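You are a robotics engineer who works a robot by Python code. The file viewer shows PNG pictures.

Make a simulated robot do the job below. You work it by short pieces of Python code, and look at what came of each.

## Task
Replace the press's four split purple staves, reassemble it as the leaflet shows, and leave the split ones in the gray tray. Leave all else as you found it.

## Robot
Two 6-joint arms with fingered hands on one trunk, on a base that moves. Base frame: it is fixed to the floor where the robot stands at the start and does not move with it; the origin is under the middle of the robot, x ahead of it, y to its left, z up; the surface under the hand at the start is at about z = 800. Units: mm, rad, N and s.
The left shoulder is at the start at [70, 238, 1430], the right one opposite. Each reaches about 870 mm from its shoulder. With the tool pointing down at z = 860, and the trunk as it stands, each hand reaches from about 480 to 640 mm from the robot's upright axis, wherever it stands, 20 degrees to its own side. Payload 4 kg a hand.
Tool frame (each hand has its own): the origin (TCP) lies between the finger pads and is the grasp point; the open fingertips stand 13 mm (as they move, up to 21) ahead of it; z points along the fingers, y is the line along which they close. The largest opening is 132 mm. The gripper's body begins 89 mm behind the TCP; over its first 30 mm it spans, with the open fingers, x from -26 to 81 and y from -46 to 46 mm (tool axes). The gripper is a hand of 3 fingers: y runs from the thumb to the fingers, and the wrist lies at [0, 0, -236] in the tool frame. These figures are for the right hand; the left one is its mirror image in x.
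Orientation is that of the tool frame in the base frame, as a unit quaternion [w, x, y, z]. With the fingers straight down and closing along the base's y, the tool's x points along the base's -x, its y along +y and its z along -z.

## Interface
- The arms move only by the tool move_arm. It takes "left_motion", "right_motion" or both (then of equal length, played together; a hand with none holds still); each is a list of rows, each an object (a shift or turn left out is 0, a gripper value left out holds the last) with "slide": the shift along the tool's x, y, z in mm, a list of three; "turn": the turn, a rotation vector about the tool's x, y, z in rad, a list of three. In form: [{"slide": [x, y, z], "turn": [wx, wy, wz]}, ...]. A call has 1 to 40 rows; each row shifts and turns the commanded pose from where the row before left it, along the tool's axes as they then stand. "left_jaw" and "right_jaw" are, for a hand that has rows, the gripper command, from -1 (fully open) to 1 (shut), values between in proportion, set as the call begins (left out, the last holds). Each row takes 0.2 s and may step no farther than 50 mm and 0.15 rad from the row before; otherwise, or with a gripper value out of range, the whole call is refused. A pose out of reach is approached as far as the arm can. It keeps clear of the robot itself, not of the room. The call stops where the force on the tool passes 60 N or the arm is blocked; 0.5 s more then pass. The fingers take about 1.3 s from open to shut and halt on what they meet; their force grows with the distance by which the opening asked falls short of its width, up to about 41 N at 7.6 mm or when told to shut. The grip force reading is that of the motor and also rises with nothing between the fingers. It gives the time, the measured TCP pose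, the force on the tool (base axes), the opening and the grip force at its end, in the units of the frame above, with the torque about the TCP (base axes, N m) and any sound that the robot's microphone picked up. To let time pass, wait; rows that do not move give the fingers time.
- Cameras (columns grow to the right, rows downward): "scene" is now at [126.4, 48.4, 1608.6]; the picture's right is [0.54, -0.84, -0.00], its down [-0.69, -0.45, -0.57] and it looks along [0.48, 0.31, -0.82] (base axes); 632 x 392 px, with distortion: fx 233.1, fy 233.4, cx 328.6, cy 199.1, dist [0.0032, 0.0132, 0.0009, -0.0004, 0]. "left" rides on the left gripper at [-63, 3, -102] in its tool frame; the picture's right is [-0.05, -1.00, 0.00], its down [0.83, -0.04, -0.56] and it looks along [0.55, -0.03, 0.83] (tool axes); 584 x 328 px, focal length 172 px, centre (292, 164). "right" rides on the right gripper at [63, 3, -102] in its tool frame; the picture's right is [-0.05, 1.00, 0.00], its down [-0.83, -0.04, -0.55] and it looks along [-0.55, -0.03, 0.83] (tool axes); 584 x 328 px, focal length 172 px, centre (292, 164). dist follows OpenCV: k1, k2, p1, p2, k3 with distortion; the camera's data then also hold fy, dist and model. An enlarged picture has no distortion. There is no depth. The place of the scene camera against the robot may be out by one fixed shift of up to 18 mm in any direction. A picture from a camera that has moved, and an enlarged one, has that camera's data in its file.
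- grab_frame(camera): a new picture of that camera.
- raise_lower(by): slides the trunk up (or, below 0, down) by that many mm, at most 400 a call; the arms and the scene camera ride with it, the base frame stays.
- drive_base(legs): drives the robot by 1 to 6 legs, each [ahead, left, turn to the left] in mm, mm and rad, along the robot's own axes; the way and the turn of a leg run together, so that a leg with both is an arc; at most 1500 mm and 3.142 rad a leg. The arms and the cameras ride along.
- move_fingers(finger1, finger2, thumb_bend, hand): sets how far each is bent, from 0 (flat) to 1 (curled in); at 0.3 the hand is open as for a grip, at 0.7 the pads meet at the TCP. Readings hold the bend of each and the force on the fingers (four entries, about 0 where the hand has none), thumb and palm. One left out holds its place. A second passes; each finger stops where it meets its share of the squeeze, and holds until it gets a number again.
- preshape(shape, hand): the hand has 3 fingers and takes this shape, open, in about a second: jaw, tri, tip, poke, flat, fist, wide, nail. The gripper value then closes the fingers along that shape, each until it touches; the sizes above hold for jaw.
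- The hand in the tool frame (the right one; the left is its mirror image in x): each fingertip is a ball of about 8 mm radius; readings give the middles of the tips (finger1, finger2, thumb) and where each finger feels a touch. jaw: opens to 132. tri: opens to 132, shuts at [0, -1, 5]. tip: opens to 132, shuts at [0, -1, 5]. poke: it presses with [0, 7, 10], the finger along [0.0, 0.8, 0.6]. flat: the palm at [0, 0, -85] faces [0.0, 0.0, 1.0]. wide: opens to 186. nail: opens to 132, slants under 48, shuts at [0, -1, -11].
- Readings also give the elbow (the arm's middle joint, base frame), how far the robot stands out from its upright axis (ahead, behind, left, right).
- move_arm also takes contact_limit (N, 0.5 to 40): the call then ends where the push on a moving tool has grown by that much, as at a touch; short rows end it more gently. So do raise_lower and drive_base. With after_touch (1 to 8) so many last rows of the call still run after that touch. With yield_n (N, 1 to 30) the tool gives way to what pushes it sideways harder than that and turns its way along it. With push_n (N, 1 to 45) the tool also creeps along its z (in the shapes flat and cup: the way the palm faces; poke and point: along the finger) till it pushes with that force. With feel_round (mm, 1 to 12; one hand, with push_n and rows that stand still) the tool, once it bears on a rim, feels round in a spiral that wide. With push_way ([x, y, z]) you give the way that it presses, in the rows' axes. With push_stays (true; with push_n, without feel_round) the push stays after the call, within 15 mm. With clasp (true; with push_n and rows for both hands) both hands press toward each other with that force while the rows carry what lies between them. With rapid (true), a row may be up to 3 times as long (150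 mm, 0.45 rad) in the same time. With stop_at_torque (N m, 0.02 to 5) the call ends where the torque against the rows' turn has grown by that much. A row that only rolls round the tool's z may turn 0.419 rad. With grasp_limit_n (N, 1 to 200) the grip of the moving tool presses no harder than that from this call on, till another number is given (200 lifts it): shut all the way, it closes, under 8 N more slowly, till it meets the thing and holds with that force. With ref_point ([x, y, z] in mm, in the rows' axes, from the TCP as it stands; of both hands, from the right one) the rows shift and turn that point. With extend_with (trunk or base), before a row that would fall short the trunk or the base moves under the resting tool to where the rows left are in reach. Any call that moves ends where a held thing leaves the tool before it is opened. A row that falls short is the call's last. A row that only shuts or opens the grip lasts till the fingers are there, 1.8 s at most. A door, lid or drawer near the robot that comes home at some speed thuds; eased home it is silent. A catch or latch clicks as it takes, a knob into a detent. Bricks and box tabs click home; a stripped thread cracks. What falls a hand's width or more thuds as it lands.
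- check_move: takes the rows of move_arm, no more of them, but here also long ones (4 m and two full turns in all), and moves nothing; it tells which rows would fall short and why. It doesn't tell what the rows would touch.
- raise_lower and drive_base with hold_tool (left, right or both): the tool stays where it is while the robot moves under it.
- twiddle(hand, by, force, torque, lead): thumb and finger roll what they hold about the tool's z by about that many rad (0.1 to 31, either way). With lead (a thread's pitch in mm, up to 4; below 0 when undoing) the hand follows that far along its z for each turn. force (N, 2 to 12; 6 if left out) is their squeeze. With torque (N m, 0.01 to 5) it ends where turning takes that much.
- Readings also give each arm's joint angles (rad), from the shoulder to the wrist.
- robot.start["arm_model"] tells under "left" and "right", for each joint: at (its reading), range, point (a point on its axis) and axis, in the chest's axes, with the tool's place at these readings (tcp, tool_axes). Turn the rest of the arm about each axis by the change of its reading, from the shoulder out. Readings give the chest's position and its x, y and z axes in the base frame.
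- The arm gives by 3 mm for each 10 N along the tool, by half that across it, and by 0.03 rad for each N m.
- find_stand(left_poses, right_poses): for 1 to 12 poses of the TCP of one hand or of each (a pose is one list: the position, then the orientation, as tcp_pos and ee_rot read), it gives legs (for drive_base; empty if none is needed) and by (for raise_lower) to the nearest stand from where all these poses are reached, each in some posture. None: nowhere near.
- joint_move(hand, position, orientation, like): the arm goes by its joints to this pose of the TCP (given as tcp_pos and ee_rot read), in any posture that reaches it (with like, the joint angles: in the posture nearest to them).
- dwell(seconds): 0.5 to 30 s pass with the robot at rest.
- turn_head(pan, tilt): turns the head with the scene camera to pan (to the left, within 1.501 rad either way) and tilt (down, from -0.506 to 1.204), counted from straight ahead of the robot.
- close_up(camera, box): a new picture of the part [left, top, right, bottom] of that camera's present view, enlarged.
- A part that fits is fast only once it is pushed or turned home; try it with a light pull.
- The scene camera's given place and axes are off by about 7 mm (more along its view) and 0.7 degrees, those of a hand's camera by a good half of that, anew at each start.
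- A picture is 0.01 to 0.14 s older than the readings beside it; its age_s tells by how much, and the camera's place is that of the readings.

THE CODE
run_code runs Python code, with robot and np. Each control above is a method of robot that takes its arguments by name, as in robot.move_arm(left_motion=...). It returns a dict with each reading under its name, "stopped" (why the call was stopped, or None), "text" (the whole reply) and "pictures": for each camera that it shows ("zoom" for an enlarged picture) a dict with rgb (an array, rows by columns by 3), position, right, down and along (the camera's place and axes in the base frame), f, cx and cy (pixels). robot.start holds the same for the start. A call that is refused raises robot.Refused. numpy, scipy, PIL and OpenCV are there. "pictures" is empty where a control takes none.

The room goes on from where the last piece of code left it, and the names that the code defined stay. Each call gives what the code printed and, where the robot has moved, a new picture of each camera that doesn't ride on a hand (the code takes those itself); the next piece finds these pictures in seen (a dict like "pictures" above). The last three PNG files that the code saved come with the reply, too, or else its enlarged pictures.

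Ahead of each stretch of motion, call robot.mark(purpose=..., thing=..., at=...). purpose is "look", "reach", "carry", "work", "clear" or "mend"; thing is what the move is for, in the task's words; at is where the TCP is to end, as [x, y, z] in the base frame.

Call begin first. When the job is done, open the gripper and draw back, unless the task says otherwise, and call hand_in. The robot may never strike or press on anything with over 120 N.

Request:
begin()

```text
The code runs in /workdir/runs/start0.
clock: 0.0
left_tcp_pos: [385.7, 422.6, 1302.2]
left_ee_rot: [-0.001, 0.0, 1.0, -0.001]
left_ft_force: [-0.5, 0.7, 0.5]
left_ft_torque: [0.02, 0.0, -0.01]
left_grip_width: 131.9
left_finger_force: 0.0
left_shape: jaw
left_bend: [0.3, 0.3, 0.3]
left_finger forces: [0.1, 0.0, 0.1, 0.0, 0.0, 0.0]
left_fingertips: [[-11.9, 73.5, 4.7], [11.0, 74.1, 5.3], [-0.9, -74.8, 4.3]]
left_joint angles: [0.106, 1.97, 0.0, 2.059, -1.168, 1.48, -1.122]
left_elbow: [84.5, 530.4, 1555.9]
right_tcp_pos: [545.1, -236.0, 1031.1]
right_ee_rot: [0.001, 0.0, 1.0, -0.001]
right_ft_force: [-0.1, 0.0, -0.4]
right_ft_torque: [0.0, 0.02, -0.04]
right_grip_width: 131.9
right_finger_force: 0.2
right_shape: jaw
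right_bend: [0.3, 0.3, 0.3]
right_finger forces: [0.0, 0.1, 0.0, 0.0, 0.0, 0.1]
right_fingertips: [[12.6, 73.2, 4.7], [-11.7, 74.2, 4.6], [0.1, -75.0, 3.9]]
right_joint angles: [0.478, 0.0, 0.0, 1.538, 0.0, -2.012, -1.571]
right_elbow: [242.1, -238.3, 1158.0]
trunk travel left (down, up): [-875.0, 65.0]
robot x, y, heading: [1.4, 4.8, -0.0]
stands out: [583.0, 235.0, 612.0, 322.0]
chest position: [3.6, 1.5, 1429.4]
chest axes: [[1.0, 0.0, -0.0022], [0.0, 1.0, -0.001], [0.0022, 0.001, 1.0]]
head pan, tilt: [0.572, 0.967]
at 0 s; pictures: scene
```

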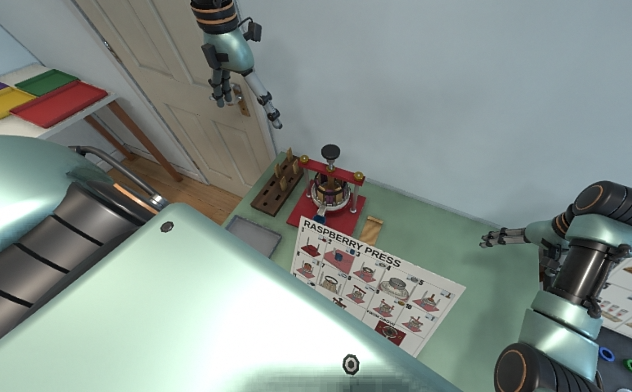

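```python
from PIL import Image
import os, json
print(robot.start.keys())
print(robot.start['pictures']['scene'].keys())
def save(p,name,scale=1):
    im=Image.fromarray(np.asarray(p['rgb']).astype(np.uint8))
    if scale!=1: im=im.resize((int(im.width*scale),int(im.height*scale)),Image.LANCZOS)
    im.save(name)
r=robot.close_up(camera='scene',box=[280,205,480,365])
print(r['text'])
z=r['pictures']['zoom']; print({k:v for k,v in z.items() if k!='rgb'}, z['rgb'].shape)
save(z,'a.png')
r=robot.close_up(camera='scene',box=[220,130,400,270])
save(r['pictures']['zoom'],'b.png')
print(robot.start['arm_model'])
```

```text
dict_keys(['stopped', 'text', 'clock', 'left_tcp_pos', 'left_ee_rot', 'left_ft_force', 'left_ft_torque', 'left_grip_width', 'left_finger_force', 'left_shape', 'left_bend', 'left_finger forces', 'left_fingertips', 'left_joint angles', 'left_elbow', 'right_tcp_pos', 'right_ee_rot', 'right_ft_force', 'right_ft_torque', 'right_grip_width', 'right_finger_force', 'right_shape', 'right_bend', 'right_finger forces', 'right_fingertips', 'right_joint angles', 'right_elbow', 'trunk travel left (down, up)', 'robot x, y, heading', 'stands out', 'chest position', 'chest axes', 'head pan, tilt', 'pictures', 'arm_model'])
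dict_keys(['position', 'right', 'down', 'along', 'f', 'cx', 'cy', 'fy', 'dist', 'model', 'age_s', 'rgb'])
2.45 times; it has an f, cx and cy of its own
{'position': array([ 126.4,   48.4, 1608.6]), 'right': array([ 5.41e-01, -8.41e-01, -4.00e-04]), 'down': array([-0.6935, -0.4459, -0.5659]), 'along': array([ 0.4757,  0.3064, -0.8245]), 'f': 572.2, 'cx': 190.3, 'cy': -14.3, 'age_s': 0.038} (389, 632, 3)
{'left': {'at': [0.10577, 1.97065, 0.0, 2.05966, -1.16815, 1.47986, -1.12172], 'range': [[-1.15192, 2.96706], [-0.40143, 2.56563], [0.0, 0.0], [0.03491, 2.51327], [-2.86234, 2.86234], [-2.00713, 2.00713], [-3.00197, 3.00197]], 'point': [[66.8, 166.5, 0.8], [66.8, 236.3, 0.8], [62.8, 324.8, 38.1], [83.1, 531.4, 128.4], [186.5, 512.1, 131.3], [379.0, 419.3, 112.7], [379.3, 419.3, 57.7]], 'axis': [[0.0, -1.0, -0.001], [0.9942, -0.0001, 0.1077], [0.0, 0.0, 0.0], [0.0992, 0.3901, -0.9154], [-0.8974, 0.4326, 0.0871], [0.4345, 0.9007, 0.0029], [-0.0046, -0.001, 1.0]], 'slides': [False, False, False, False, False, False, False], 'tcp': [380.1, 419.5, -123.7], 'tool_axes': [[-1.0, 0.0003, -0.0046], [0.0003, 1.0, 0.001], [0.0046, 0.001, -1.0]]}, 'right': {'at': [0.47892, 0.0, 0.0, 1.53781, -0.00017, -2.01324, -1.57062], 'range': [[-1.15192, 2.96706], [-0.40143, 2.56563], [0.0, 0.0], [0.03491, 2.51327], [-2.86234, 2.86234], [-2.00713, 2.00713], [-3.00197, 3.00197]], 'point': [[66.8, -169.3, 0.4], [66.8, -239.1, 0.4], [111.3, -239.0, -84.9], [241.7, -238.8, -269.9], [345.6, -238.8, -253.2], [538.9, -238.9, -160.2], [539.2, -238.9, -215.2]], 'axis': [[0.0, -1.0, -0.001], [-0.8865, 0.0005, -0.4628], [0.0, 0.0, 0.0], [0.0, -1.0, -0.001], [0.9013, -0.0004, 0.4333], [0.0, -1.0, -0.0009], [0.0057, 0.0009, -1.0]], 'slides': [False, False, False, False, False, False, False], 'tcp': [540.3, -238.7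, -396.6], 'tool_axes': [[-1.0, 0.0001, -0.0057], [0.0001, 1.0, 0.0009], [0.0057, 0.0009, -1.0]]}}
at 0 s; pictures: a.png, b.png
```

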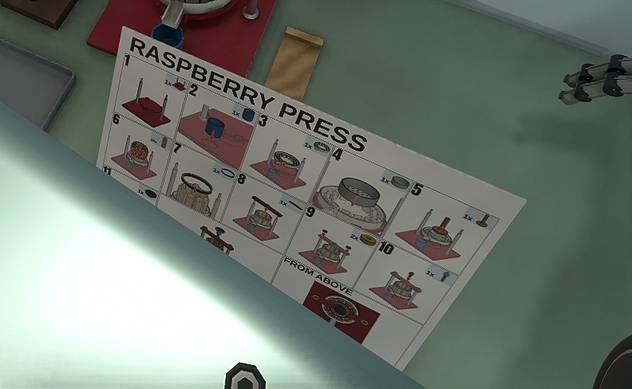

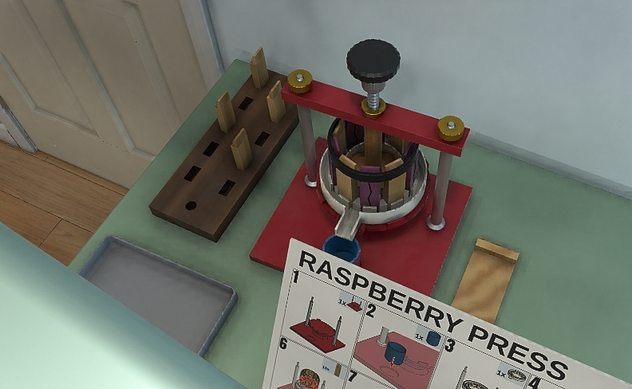

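```python
def zoom(box,name,cam='scene',scale=2):
    r=robot.close_up(camera=cam,box=box); p=r['pictures']['zoom']; save(p,name,scale); return p
zoom([290,215,390,285],'a.png')
zoom([370,260,470,330],'b.png')
zoom([280,140,385,225],'c.png')
```

```text
at 0 s; pictures: a.png, b.png, c.png
```

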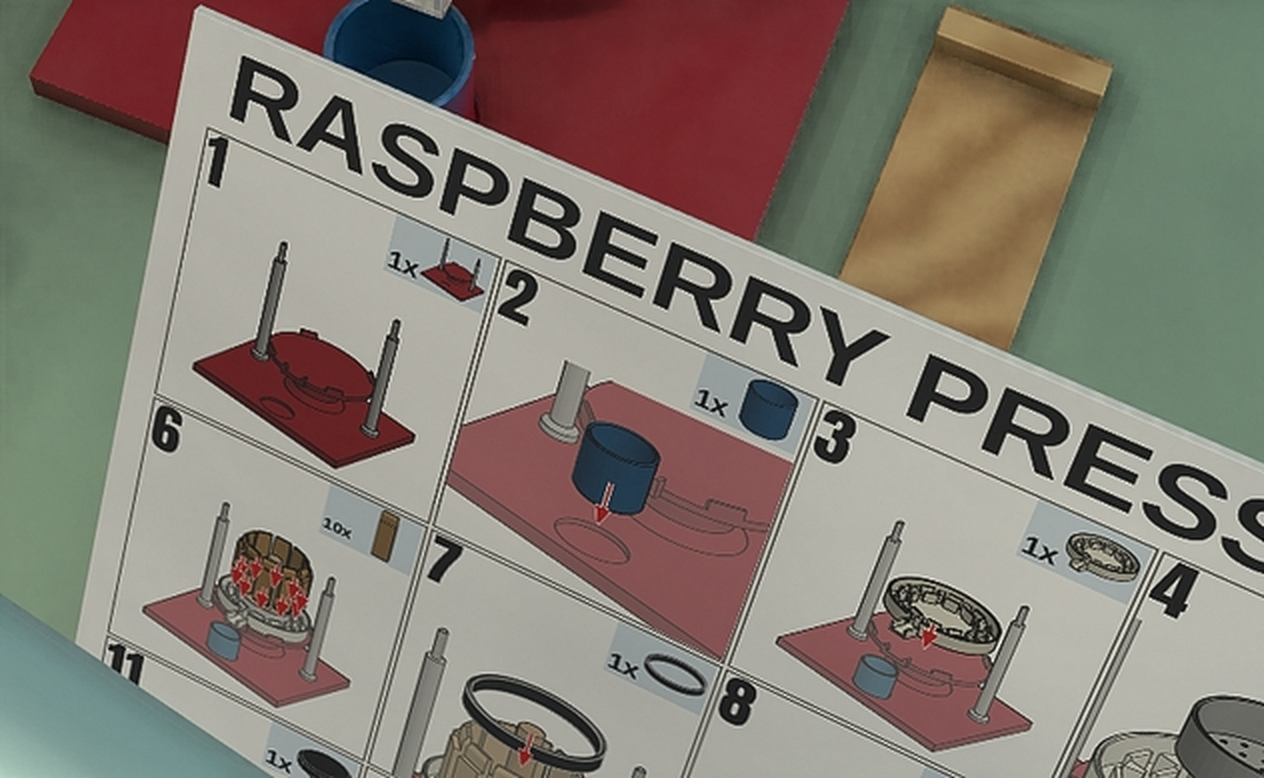

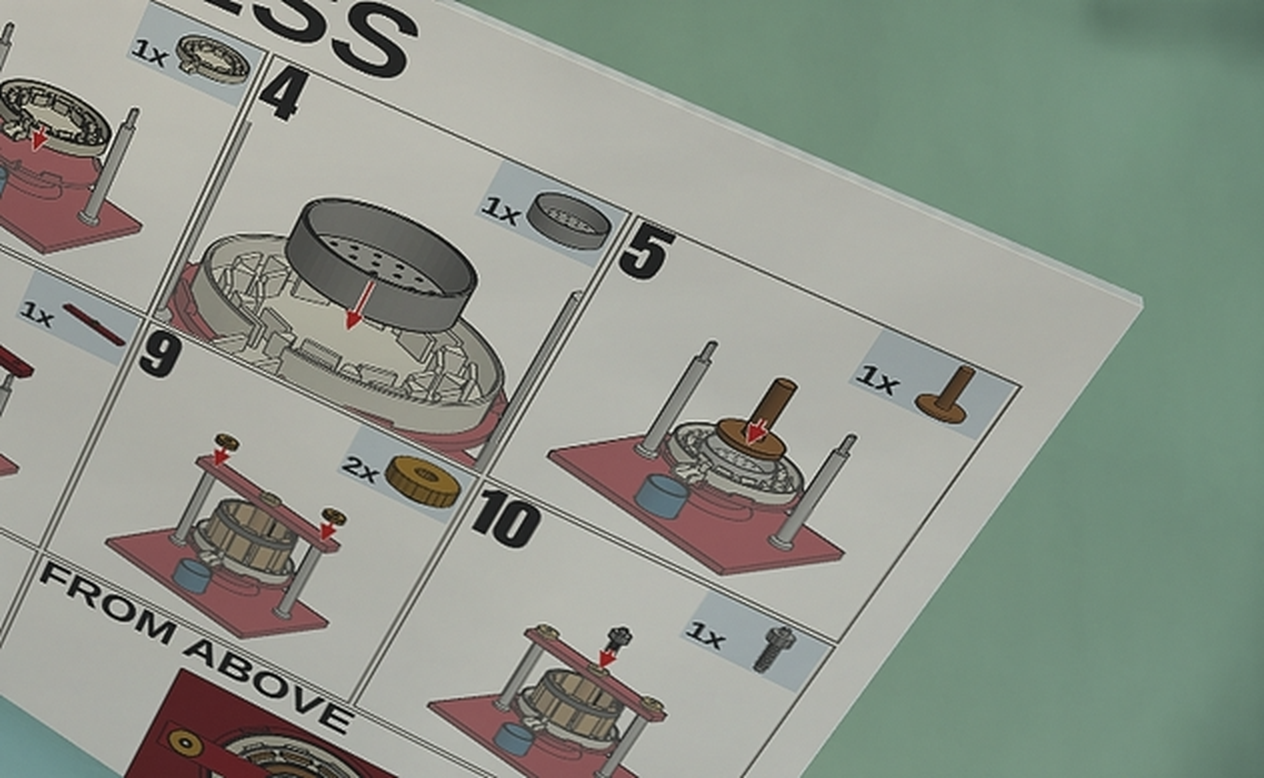

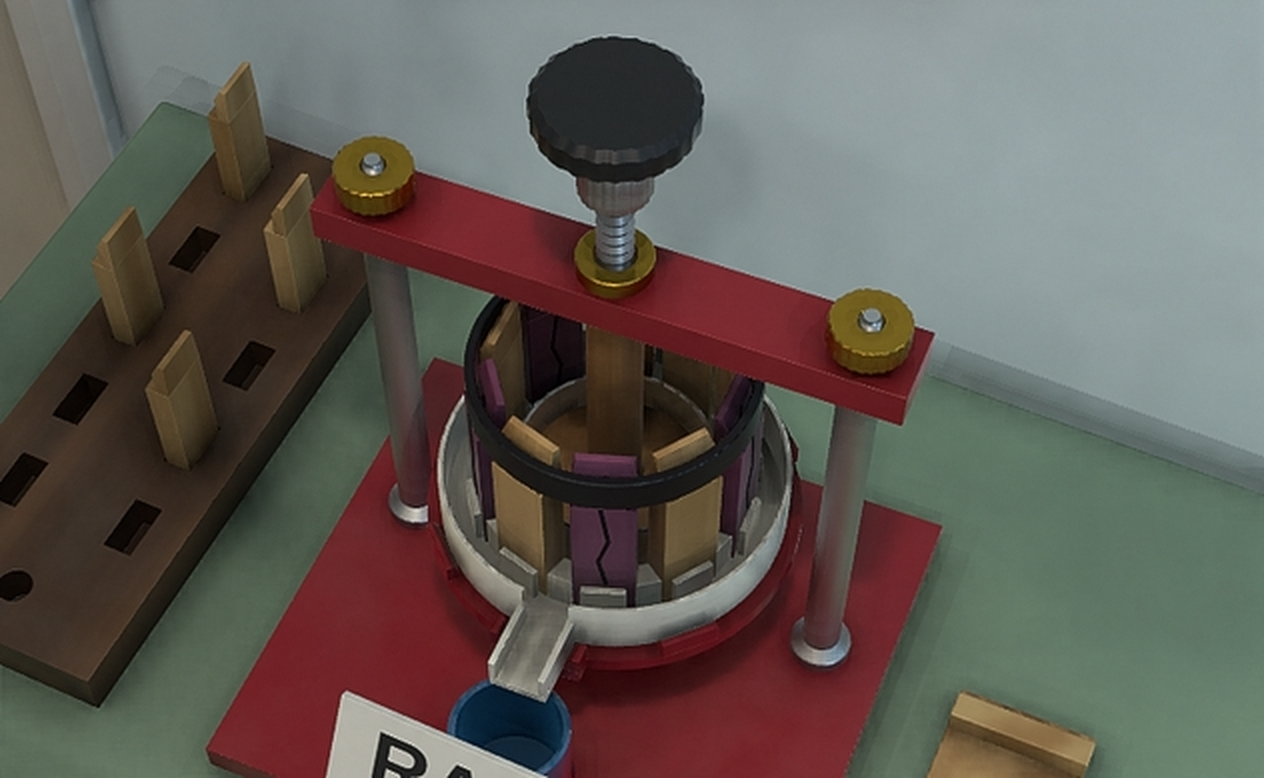

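```python
for c in ['left','right']:
    r=robot.grab_frame(camera=c); p=r['pictures'][c]; save(p,c+'.png',2); print({k:v for k,v in p.items() if k!='rgb'})
zoom([330,290,440,365],'c.png')
```

```text
{'position': array([ 449.6,  424.5, 1403.5]), 'right': array([ 5.290e-02, -9.986e-01,  3.000e-04]), 'down': array([-0.831 , -0.0439,  0.5546]), 'along': array([-0.5538, -0.0296, -0.8322]), 'f': 171.6, 'cx': 292.0, 'cy': 164.0, 'age_s': 0.033}
{'position': array([ 480.5, -232.9, 1130.8]), 'right': array([ 5.250e-02,  9.986e-01, -2.000e-04]), 'down': array([ 0.8304, -0.0435,  0.5554]), 'along': array([ 0.5547, -0.0293, -0.8316]), 'f': 171.6, 'cx': 292.0, 'cy': 164.0, 'age_s': 0.048}
at 0 s; pictures: left.png, right.png, c.png
```

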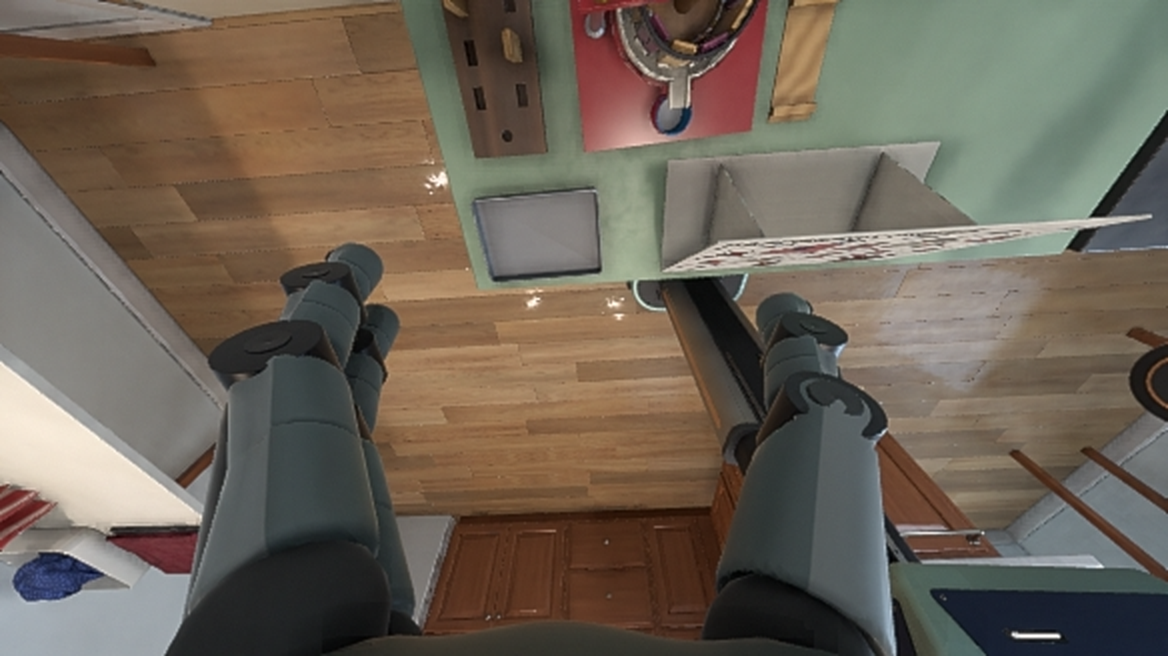

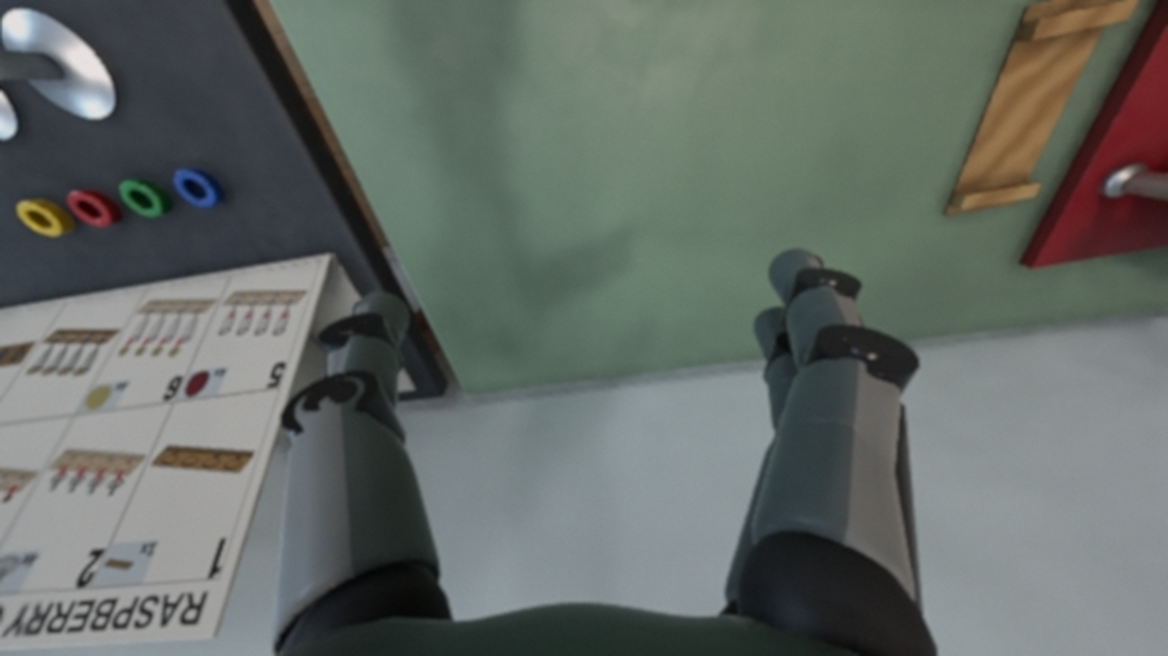

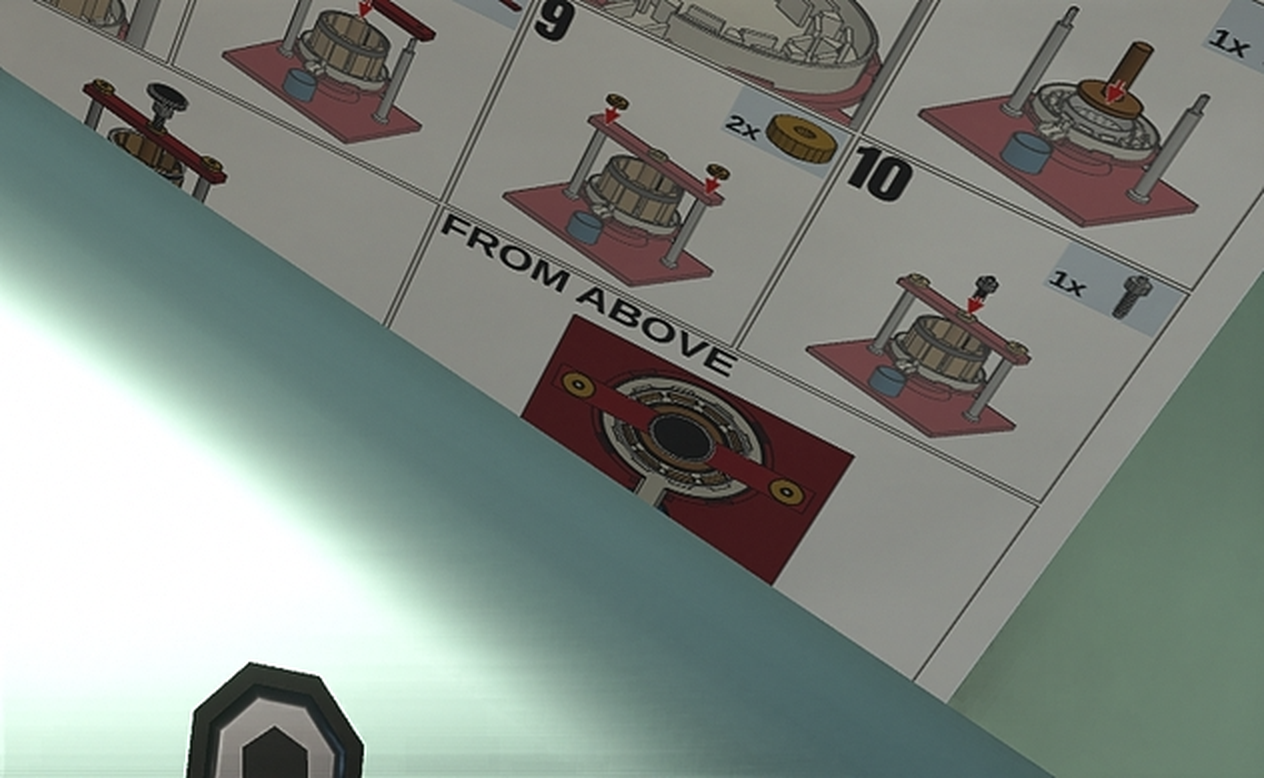

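```python
P={}
P['s1']=zoom([295,140,367,190],'a.png')
P['s2']=zoom([295,175,367,225],'b.png')
P['l1']=zoom([210,0,430,150],'c.png',cam='left')
for k in P: print(k,{a:b for a,b in P[k].items() if a!='rgb'},P[k]['rgb'].shape)
```

```text
s1 {'position': array([ 126.4,   48.4, 1608.6]), 'right': array([ 5.41e-01, -8.41e-01, -4.00e-04]), 'down': array([-0.6935, -0.4459, -0.5659]), 'along': array([ 0.4757,  0.3064, -0.8245]), 'f': 1816.3, 'cx': 297.1, 'cy': 459.9, 'age_s': 0.038} (389, 632, 3)
s2 {'position': array([ 126.4,   48.4, 1608.6]), 'right': array([ 5.41e-01, -8.41e-01, -4.00e-04]), 'down': array([-0.6935, -0.4459, -0.5659]), 'along': array([ 0.4757,  0.3064, -0.8245]), 'f': 1819.2, 'cx': 297.1, 'cy': 187.6, 'age_s': 0.038} (389, 632, 3)
l1 {'position': array([ 449.6,  424.5, 1403.5]), 'right': array([ 5.290e-02, -9.986e-01,  3.000e-04]), 'down': array([-0.831 , -0.0439,  0.5546]), 'along': array([-0.5538, -0.0296, -0.8322]), 'f': 375.1, 'cx': 230.8, 'cy': 358.6, 'age_s': 0.033} (328, 584, 3)
at 0 s; pictures: a.png, b.png, c.png
```

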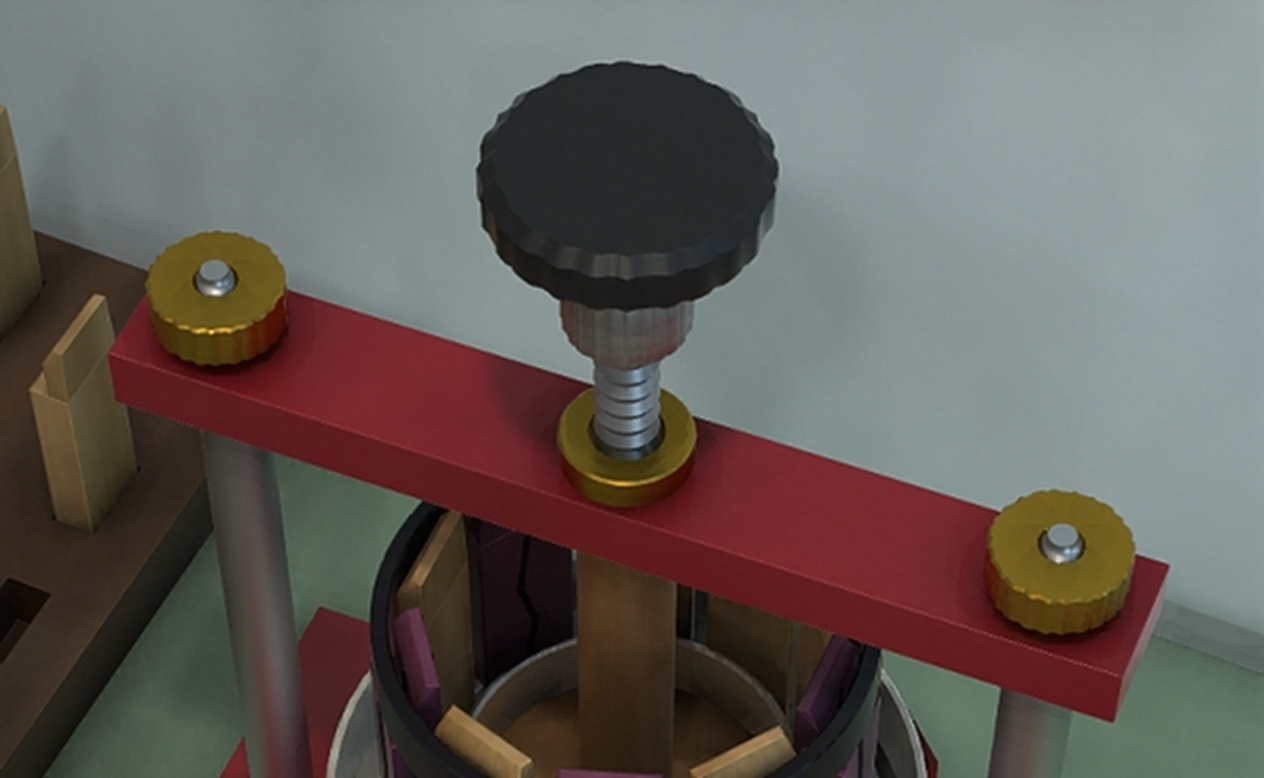

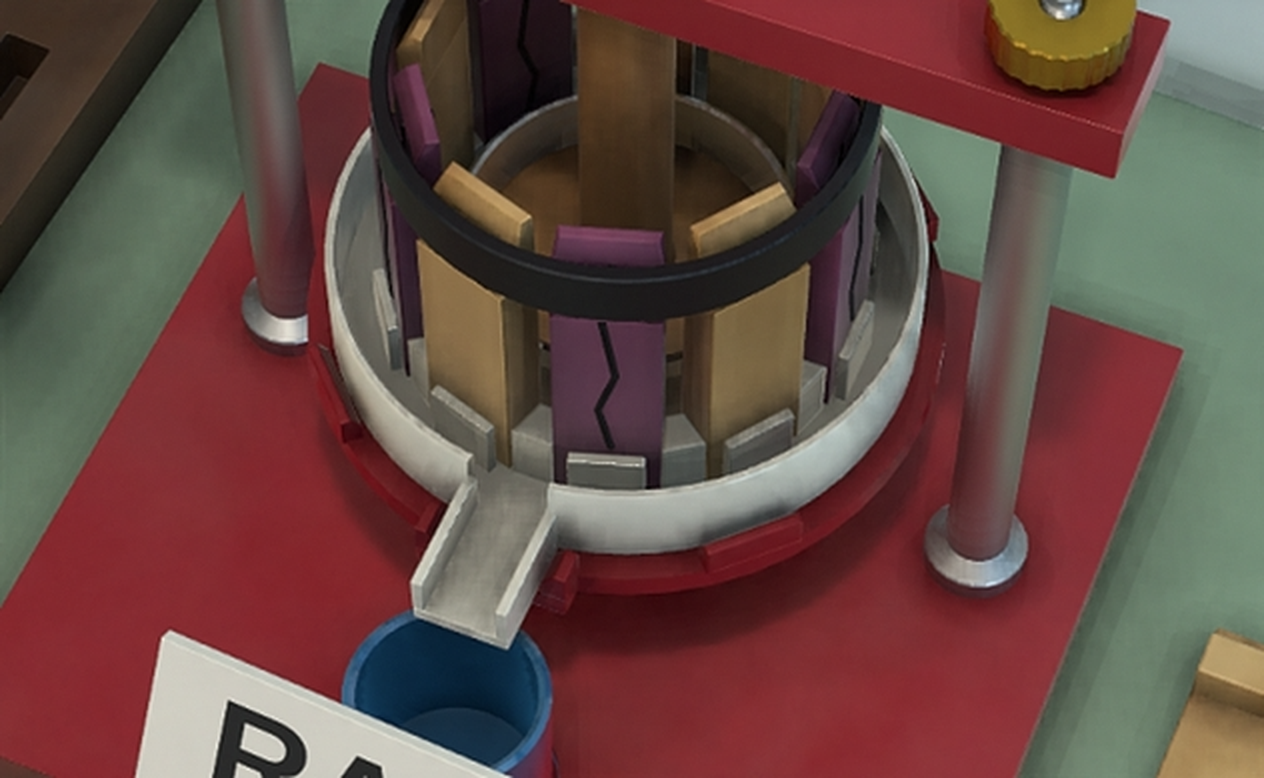

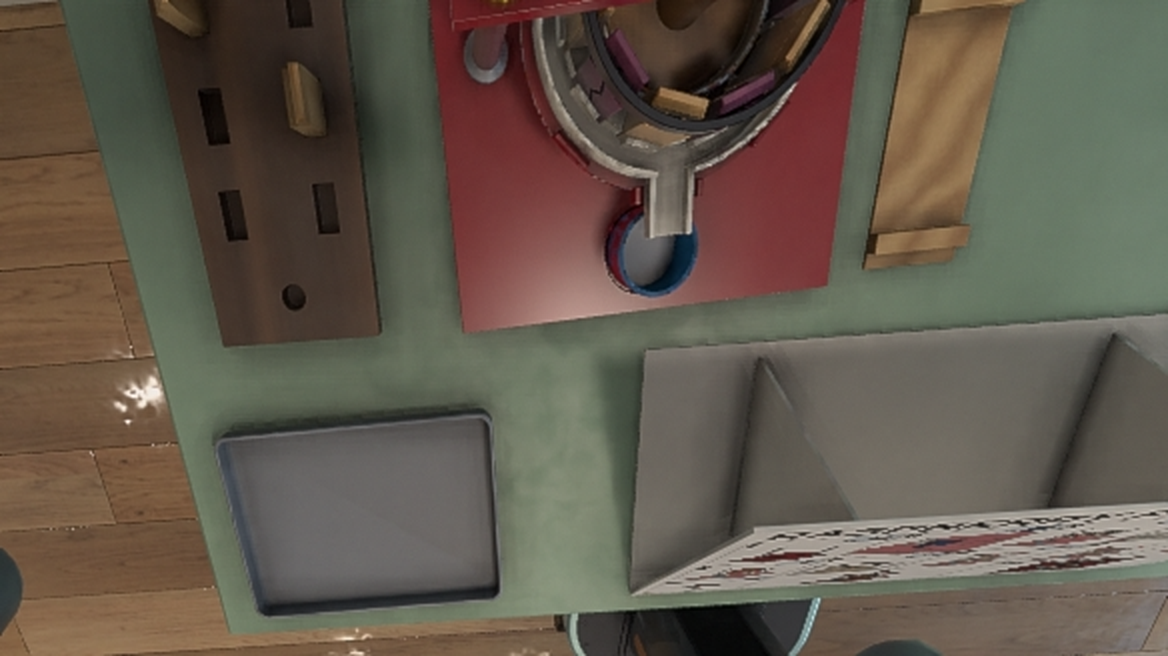

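```python
import cv2
from scipy.spatial.transform import Rotation as Rot
from scipy.optimize import least_squares
np.set_printoptions(precision=2,suppress=True,linewidth=160)
def ray(p,u,v,s=2):
    u=u/s; v=v/s
    x=(u-p['cx'])/p['f']; y=(v-p['cy'])/p.get('fy',p['f'])
    if 'dist' in p and p['dist'] is not None:
        x,y=cv2.undistortPoints(np.array([[[x,y]]],float),np.eye(3),np.array(p['dist'],float))[0,0]
    d=np.array(p['along'])+x*np.array(p['right'])+y*np.array(p['down'])
    return np.array(p['position'],float), d/np.linalg.norm(d)
def onz(p,u,v,z,s=2):
    o,d=ray(p,u,v,s); return o+d*(z-o[2])/d[2]
def tri(*obs):
    A=np.zeros((3,3));b=np.zeros(3);rs=[]
    for ob in obs:
        o,d=ray(*ob); M=np.eye(3)-np.outer(d,d);A+=M;b+=M@o;rs.append((o,M))
    X=np.linalg.solve(A,b); return X,[round(float(np.linalg.norm(M@(X-o))),2) for o,M in rs]
def proj(p,X,s=2):
    X=np.atleast_2d(X)-np.array(p['position']); z=X@np.array(p['along'])
    return np.stack([(X@np.array(p['right'])/z*p['f']+p['cx'])*s,(X@np.array(p['down'])/z*p.get('fy',p['f'])+p['cy'])*s],1)
P['s3']=zoom([220,130,400,270],'a.png')
P['s4']=zoom([280,205,480,365],'b.png')
P['r1']=zoom([440,0,584,150],'c.png',cam='right')
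P['l0']=robot.grab_frame(camera='left')['pictures']['left']
```

```text
at 0 s; pictures: a.png, b.png, c.png
```

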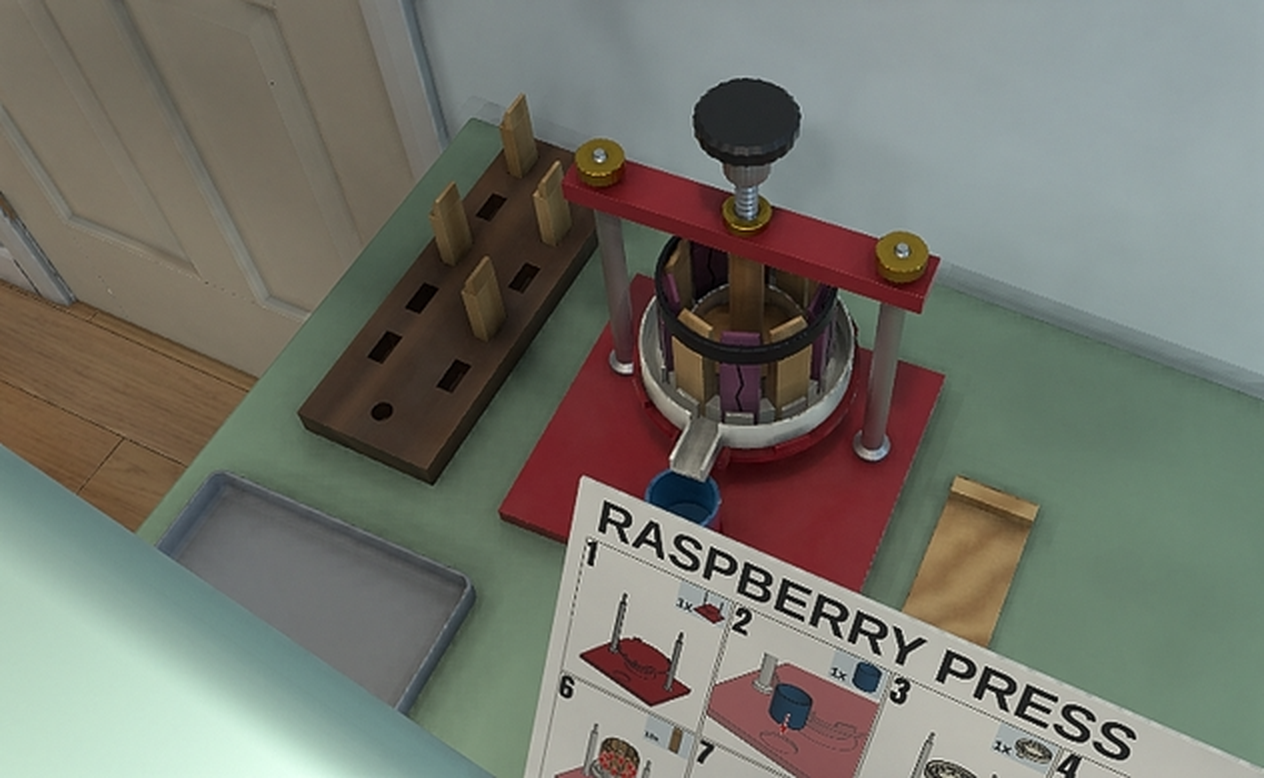

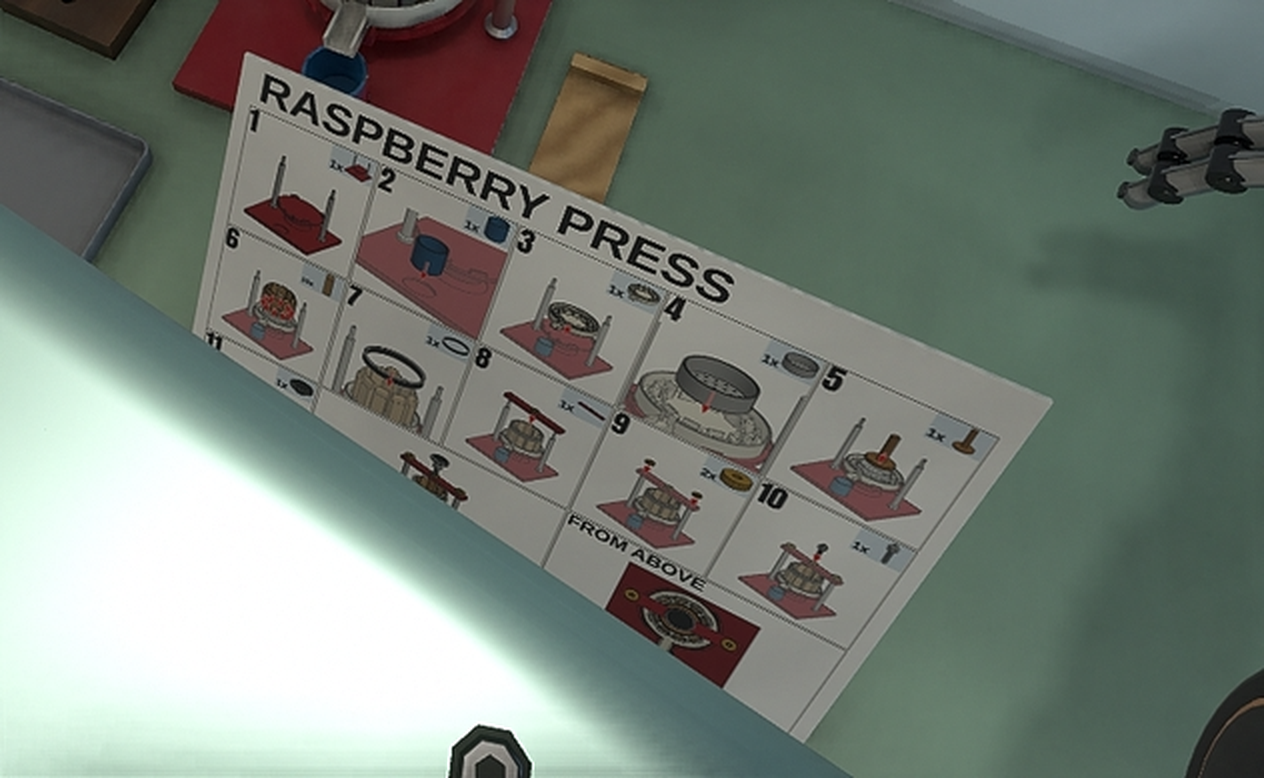

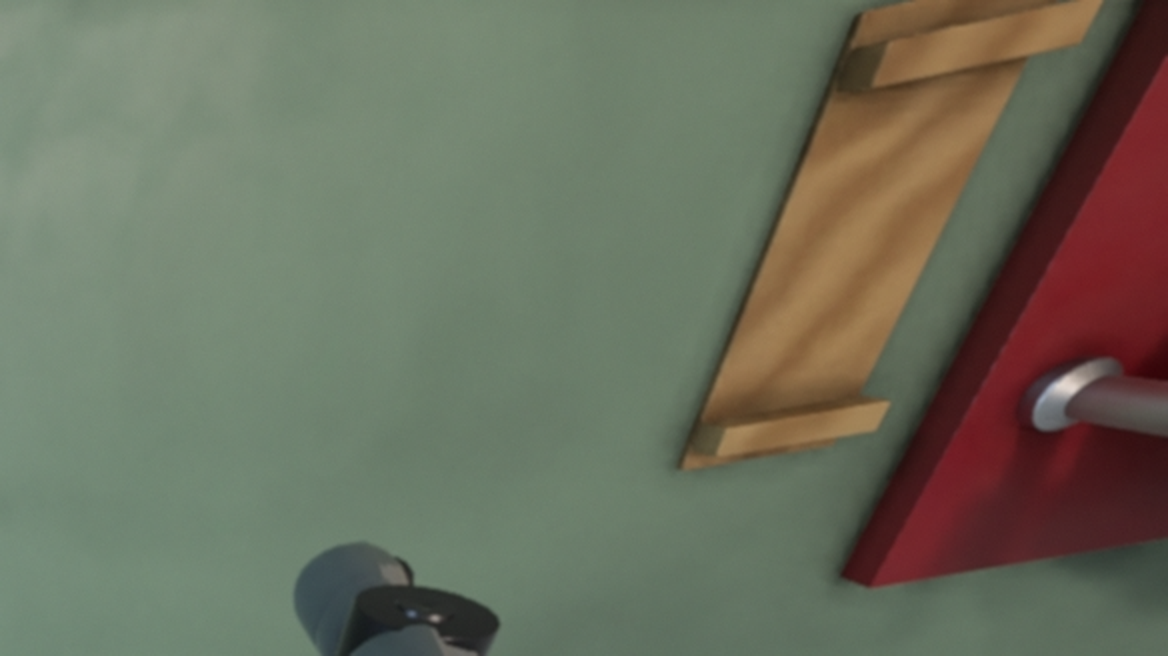

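```python
print('plate near-left top',tri((P['s3'],500,514),(P['l1'],464,332)))
print('rack near-left top',tri((P['s3'],299,414),(P['l1'],224,347)))
print('rack near-right top',tri((P['s3'],430,470),(P['l1'],381,335)))
print('rack hole',tri((P['s3'],382,411),(P['l1'],294,297)))
print('leaflet top-left',tri((P['s3'],582,478),(P['l1'],753,529)))
print('leaflet top-right',tri((P['s4'],1052,400),(P['l0'],1152,216)))
print('plate far-right',tri((P['s3'],944,375),(P['r1'],870,586)))
print('rest far-right top',tri((P['s3'],1039,508),(P['r1'],717,457)))
print('rest far-left top',tri((P['s3'],956,478),(P['r1'],878,429)))
print('spout tip',tri((P['s2'],415,612),(P['l1'],646,237)))
print('post L foot',tri((P['s2'],285,315),(P['l1'],487,57)))
for n,(u,v) in dict(a=(469,119),b=(138,535)).items(): print('table',onz(P['s3'],u,v,800))
print('table near-left',onz(P['l1'],230,632,800),onz(P['l0'],1060,255,800))
print('tray',[onz(P['l1'],u,v,812) for u,v in [(218,438),(492,411),(499,597),(259,614)]])
print('leaflet base',[onz(P['l0'],u,v,802) for u,v in [(668,161),(940,143),(663,271)]])
print('plate',[onz(P['l1'],u,v,812) for u,v in [(464,332),(827,286)]],[onz(P['s3'],u,v,812) for u,v in [(500,514),(944,375),(636,275)]])
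```

```text
plate near-left top (array([390.8 , 414.43, 841.01]), [7.08, 7.08])
rack near-left top (array([373.8 , 572.62, 857.06]), [5.24, 5.24])
rack near-right top (array([387.41, 468.84, 854.92]), [6.78, 6.78])
rack hole (array([405.55, 524.41, 858.99]), [5.32, 5.32])
leaflet top-left (array([ 344.74,  282.77, 1075.42]), [6.56, 6.56])
leaflet top-right (array([ 392.05, -128.73, 1074.52]), [8.97, 8.97])
plate far-right (array([657.6 , 213.19, 816.89]), [14.13, 14.13])
rest far-right top (array([591.52, 104.72, 822.24]), [13.51, 13.51])
rest far-left top (array([583.27, 163.83, 821.26]), [12.87, 12.87])
spout tip (array([451.8 , 314.85, 901.02]), [7.79, 7.79])
post L foot (array([529.86, 409.75, 852.57]), [6.96, 6.96])
table [704.8  698.44 800.  ]
table [260.  631.1 800. ]
table near-left [128.9  615.72 800.  ] [ 256.64 -468.45  800.  ]
tray [array([300.57, 601.6 , 812.  ]), array([330.87, 395.36, 812.  ]), array([181.15, 378.04, 812.  ]), array([154.19, 584.73, 812.  ])]
leaflet base [array([375.1, 286.6, 802. ]), array([ 422.48, -129.63,  802.  ]), array([186.93, 260.38, 802.  ])]
plate [array([382.38, 419.07, 812.  ]), array([423.7 , 172.26, 812.  ])] [array([405.86, 422.91, 812.  ]), array([678.04, 217.71, 812.  ]), array([632.24, 466.92, 812.  ])]
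at 0 s; pictures: none, as the robot has not moved
```

```python
def q2R(q): return Rot.from_quat([q[1],q[2],q[3],q[0]]).as_matrix()
def R2q(R):
    q=Rot.from_matrix(R).as_quat(); return [float(q[3]),float(q[0]),float(q[1]),float(q[2])]
S=robot.start
def tips(S,h):
    R=q2R(S[h+'_ee_rot']); return np.array(S[h+'_tcp_pos'])+np.array(S[h+'_fingertips'])@R.T
P['sl']=zoom([195,70,300,135],'a.png')
P['sr']=zoom([460,205,565,270],'b.png')
print(tips(S,'left'),proj(P['sl'],tips(S,'left')))
print(tips(S,'right'),proj(P['sr'],tips(S,'right')))
P['r0']=robot.grab_frame(camera='right')['pictures']['right']
print(proj(P['l0'],tips(S,'left')),proj(P['r0'],tips(S,'right')))
print(S['left_ee_rot'],S['left_tcp_pos'])
print([m for m in dir(robot) if not m.startswith('_')])
```

```text
[[ 397.59  496.09 1297.33]
 [ 374.69  496.69 1296.77]
 [ 386.59  347.79 1298.05]] [[373.13 413.69]
 [278.19 477.99]
 [944.11 725.76]]
[[ 532.51 -162.81 1026.23]
 [ 556.81 -161.81 1026.38]
 [ 545.01 -311.01 1027.35]] [[ 275.83  586.18]
 [ 296.75  495.33]
 [1053.54  912.54]]
[[362.42 271.9 ]
 [380.27 327.71]
 [785.2  320.43]] [[803.46 273.88]
 [786.59 334.15]
 [377.72 326.64]]
[-0.001, 0.0, 1.0, -0.001] [385.7, 422.6, 1302.2]
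['Refused', 'start']
at 0 s; pictures: a.png, b.png
```

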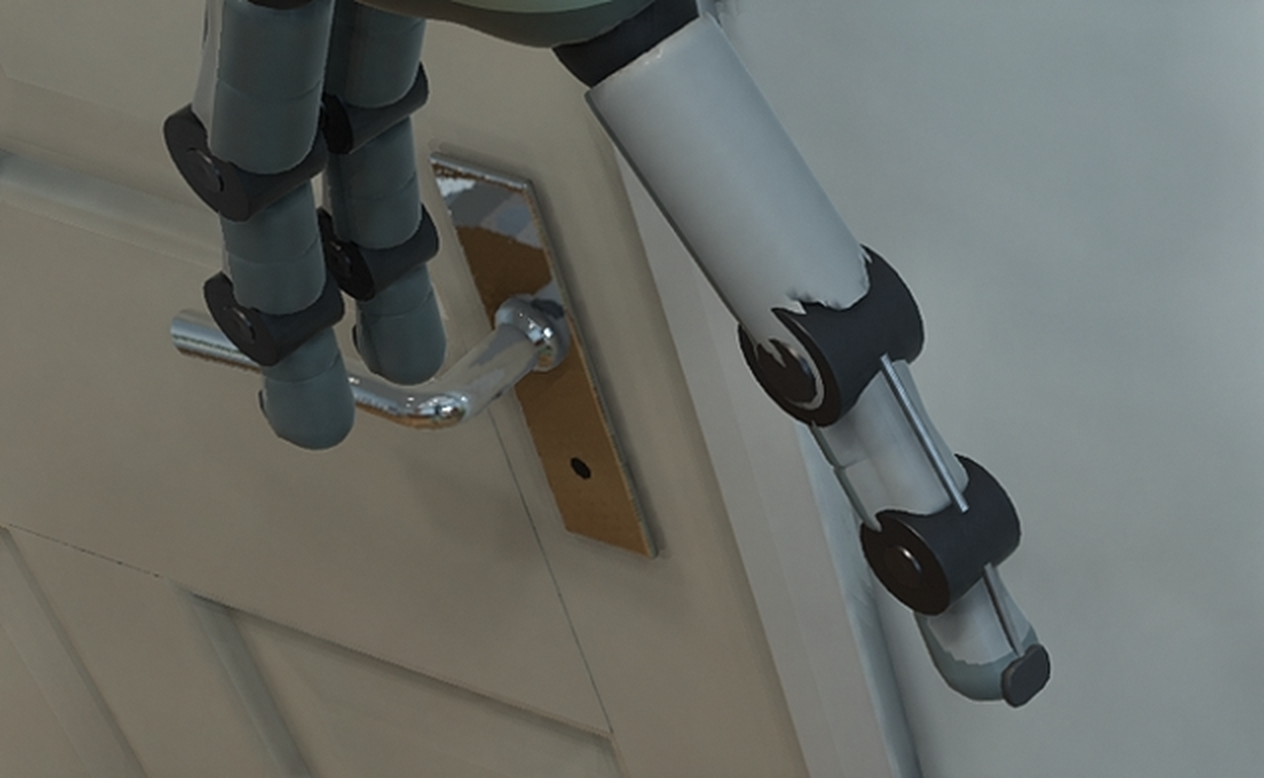

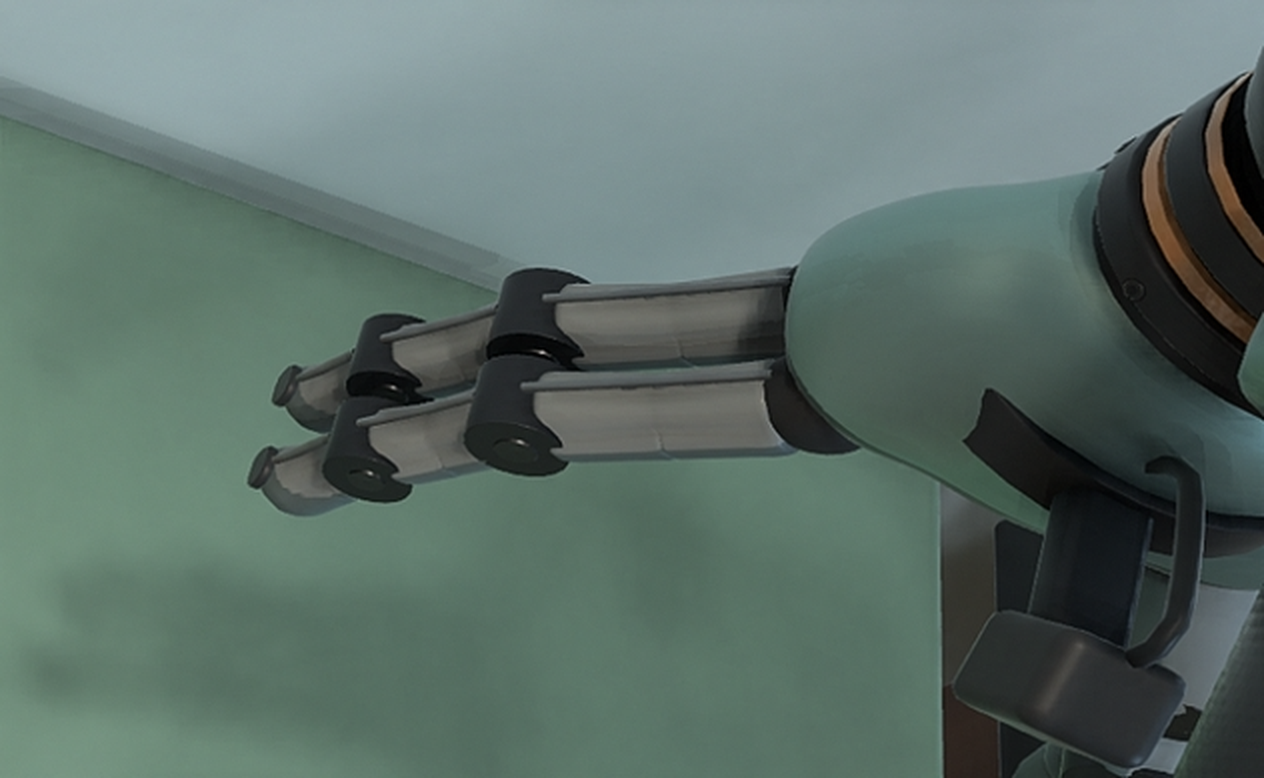

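```python
P['lt1']=zoom([140,110,240,190],'a.png',cam='left')
P['lt2']=zoom([345,125,445,205],'b.png',cam='left')
print(proj(P['lt1'],tips(S,'left')),proj(P['lt2'],tips(S,'left')))
P['l2']=zoom([275,0,420,80],'c.png',cam='left')
```

```text
[[ 512.12  212.83]
 [ 585.29  441.61]
 [2245.15  411.76]] [[-1168.88    89.83]
 [-1095.71   318.61]
 [  564.15   288.76]]
at 0 s; pictures: a.png, b.png, c.png
```

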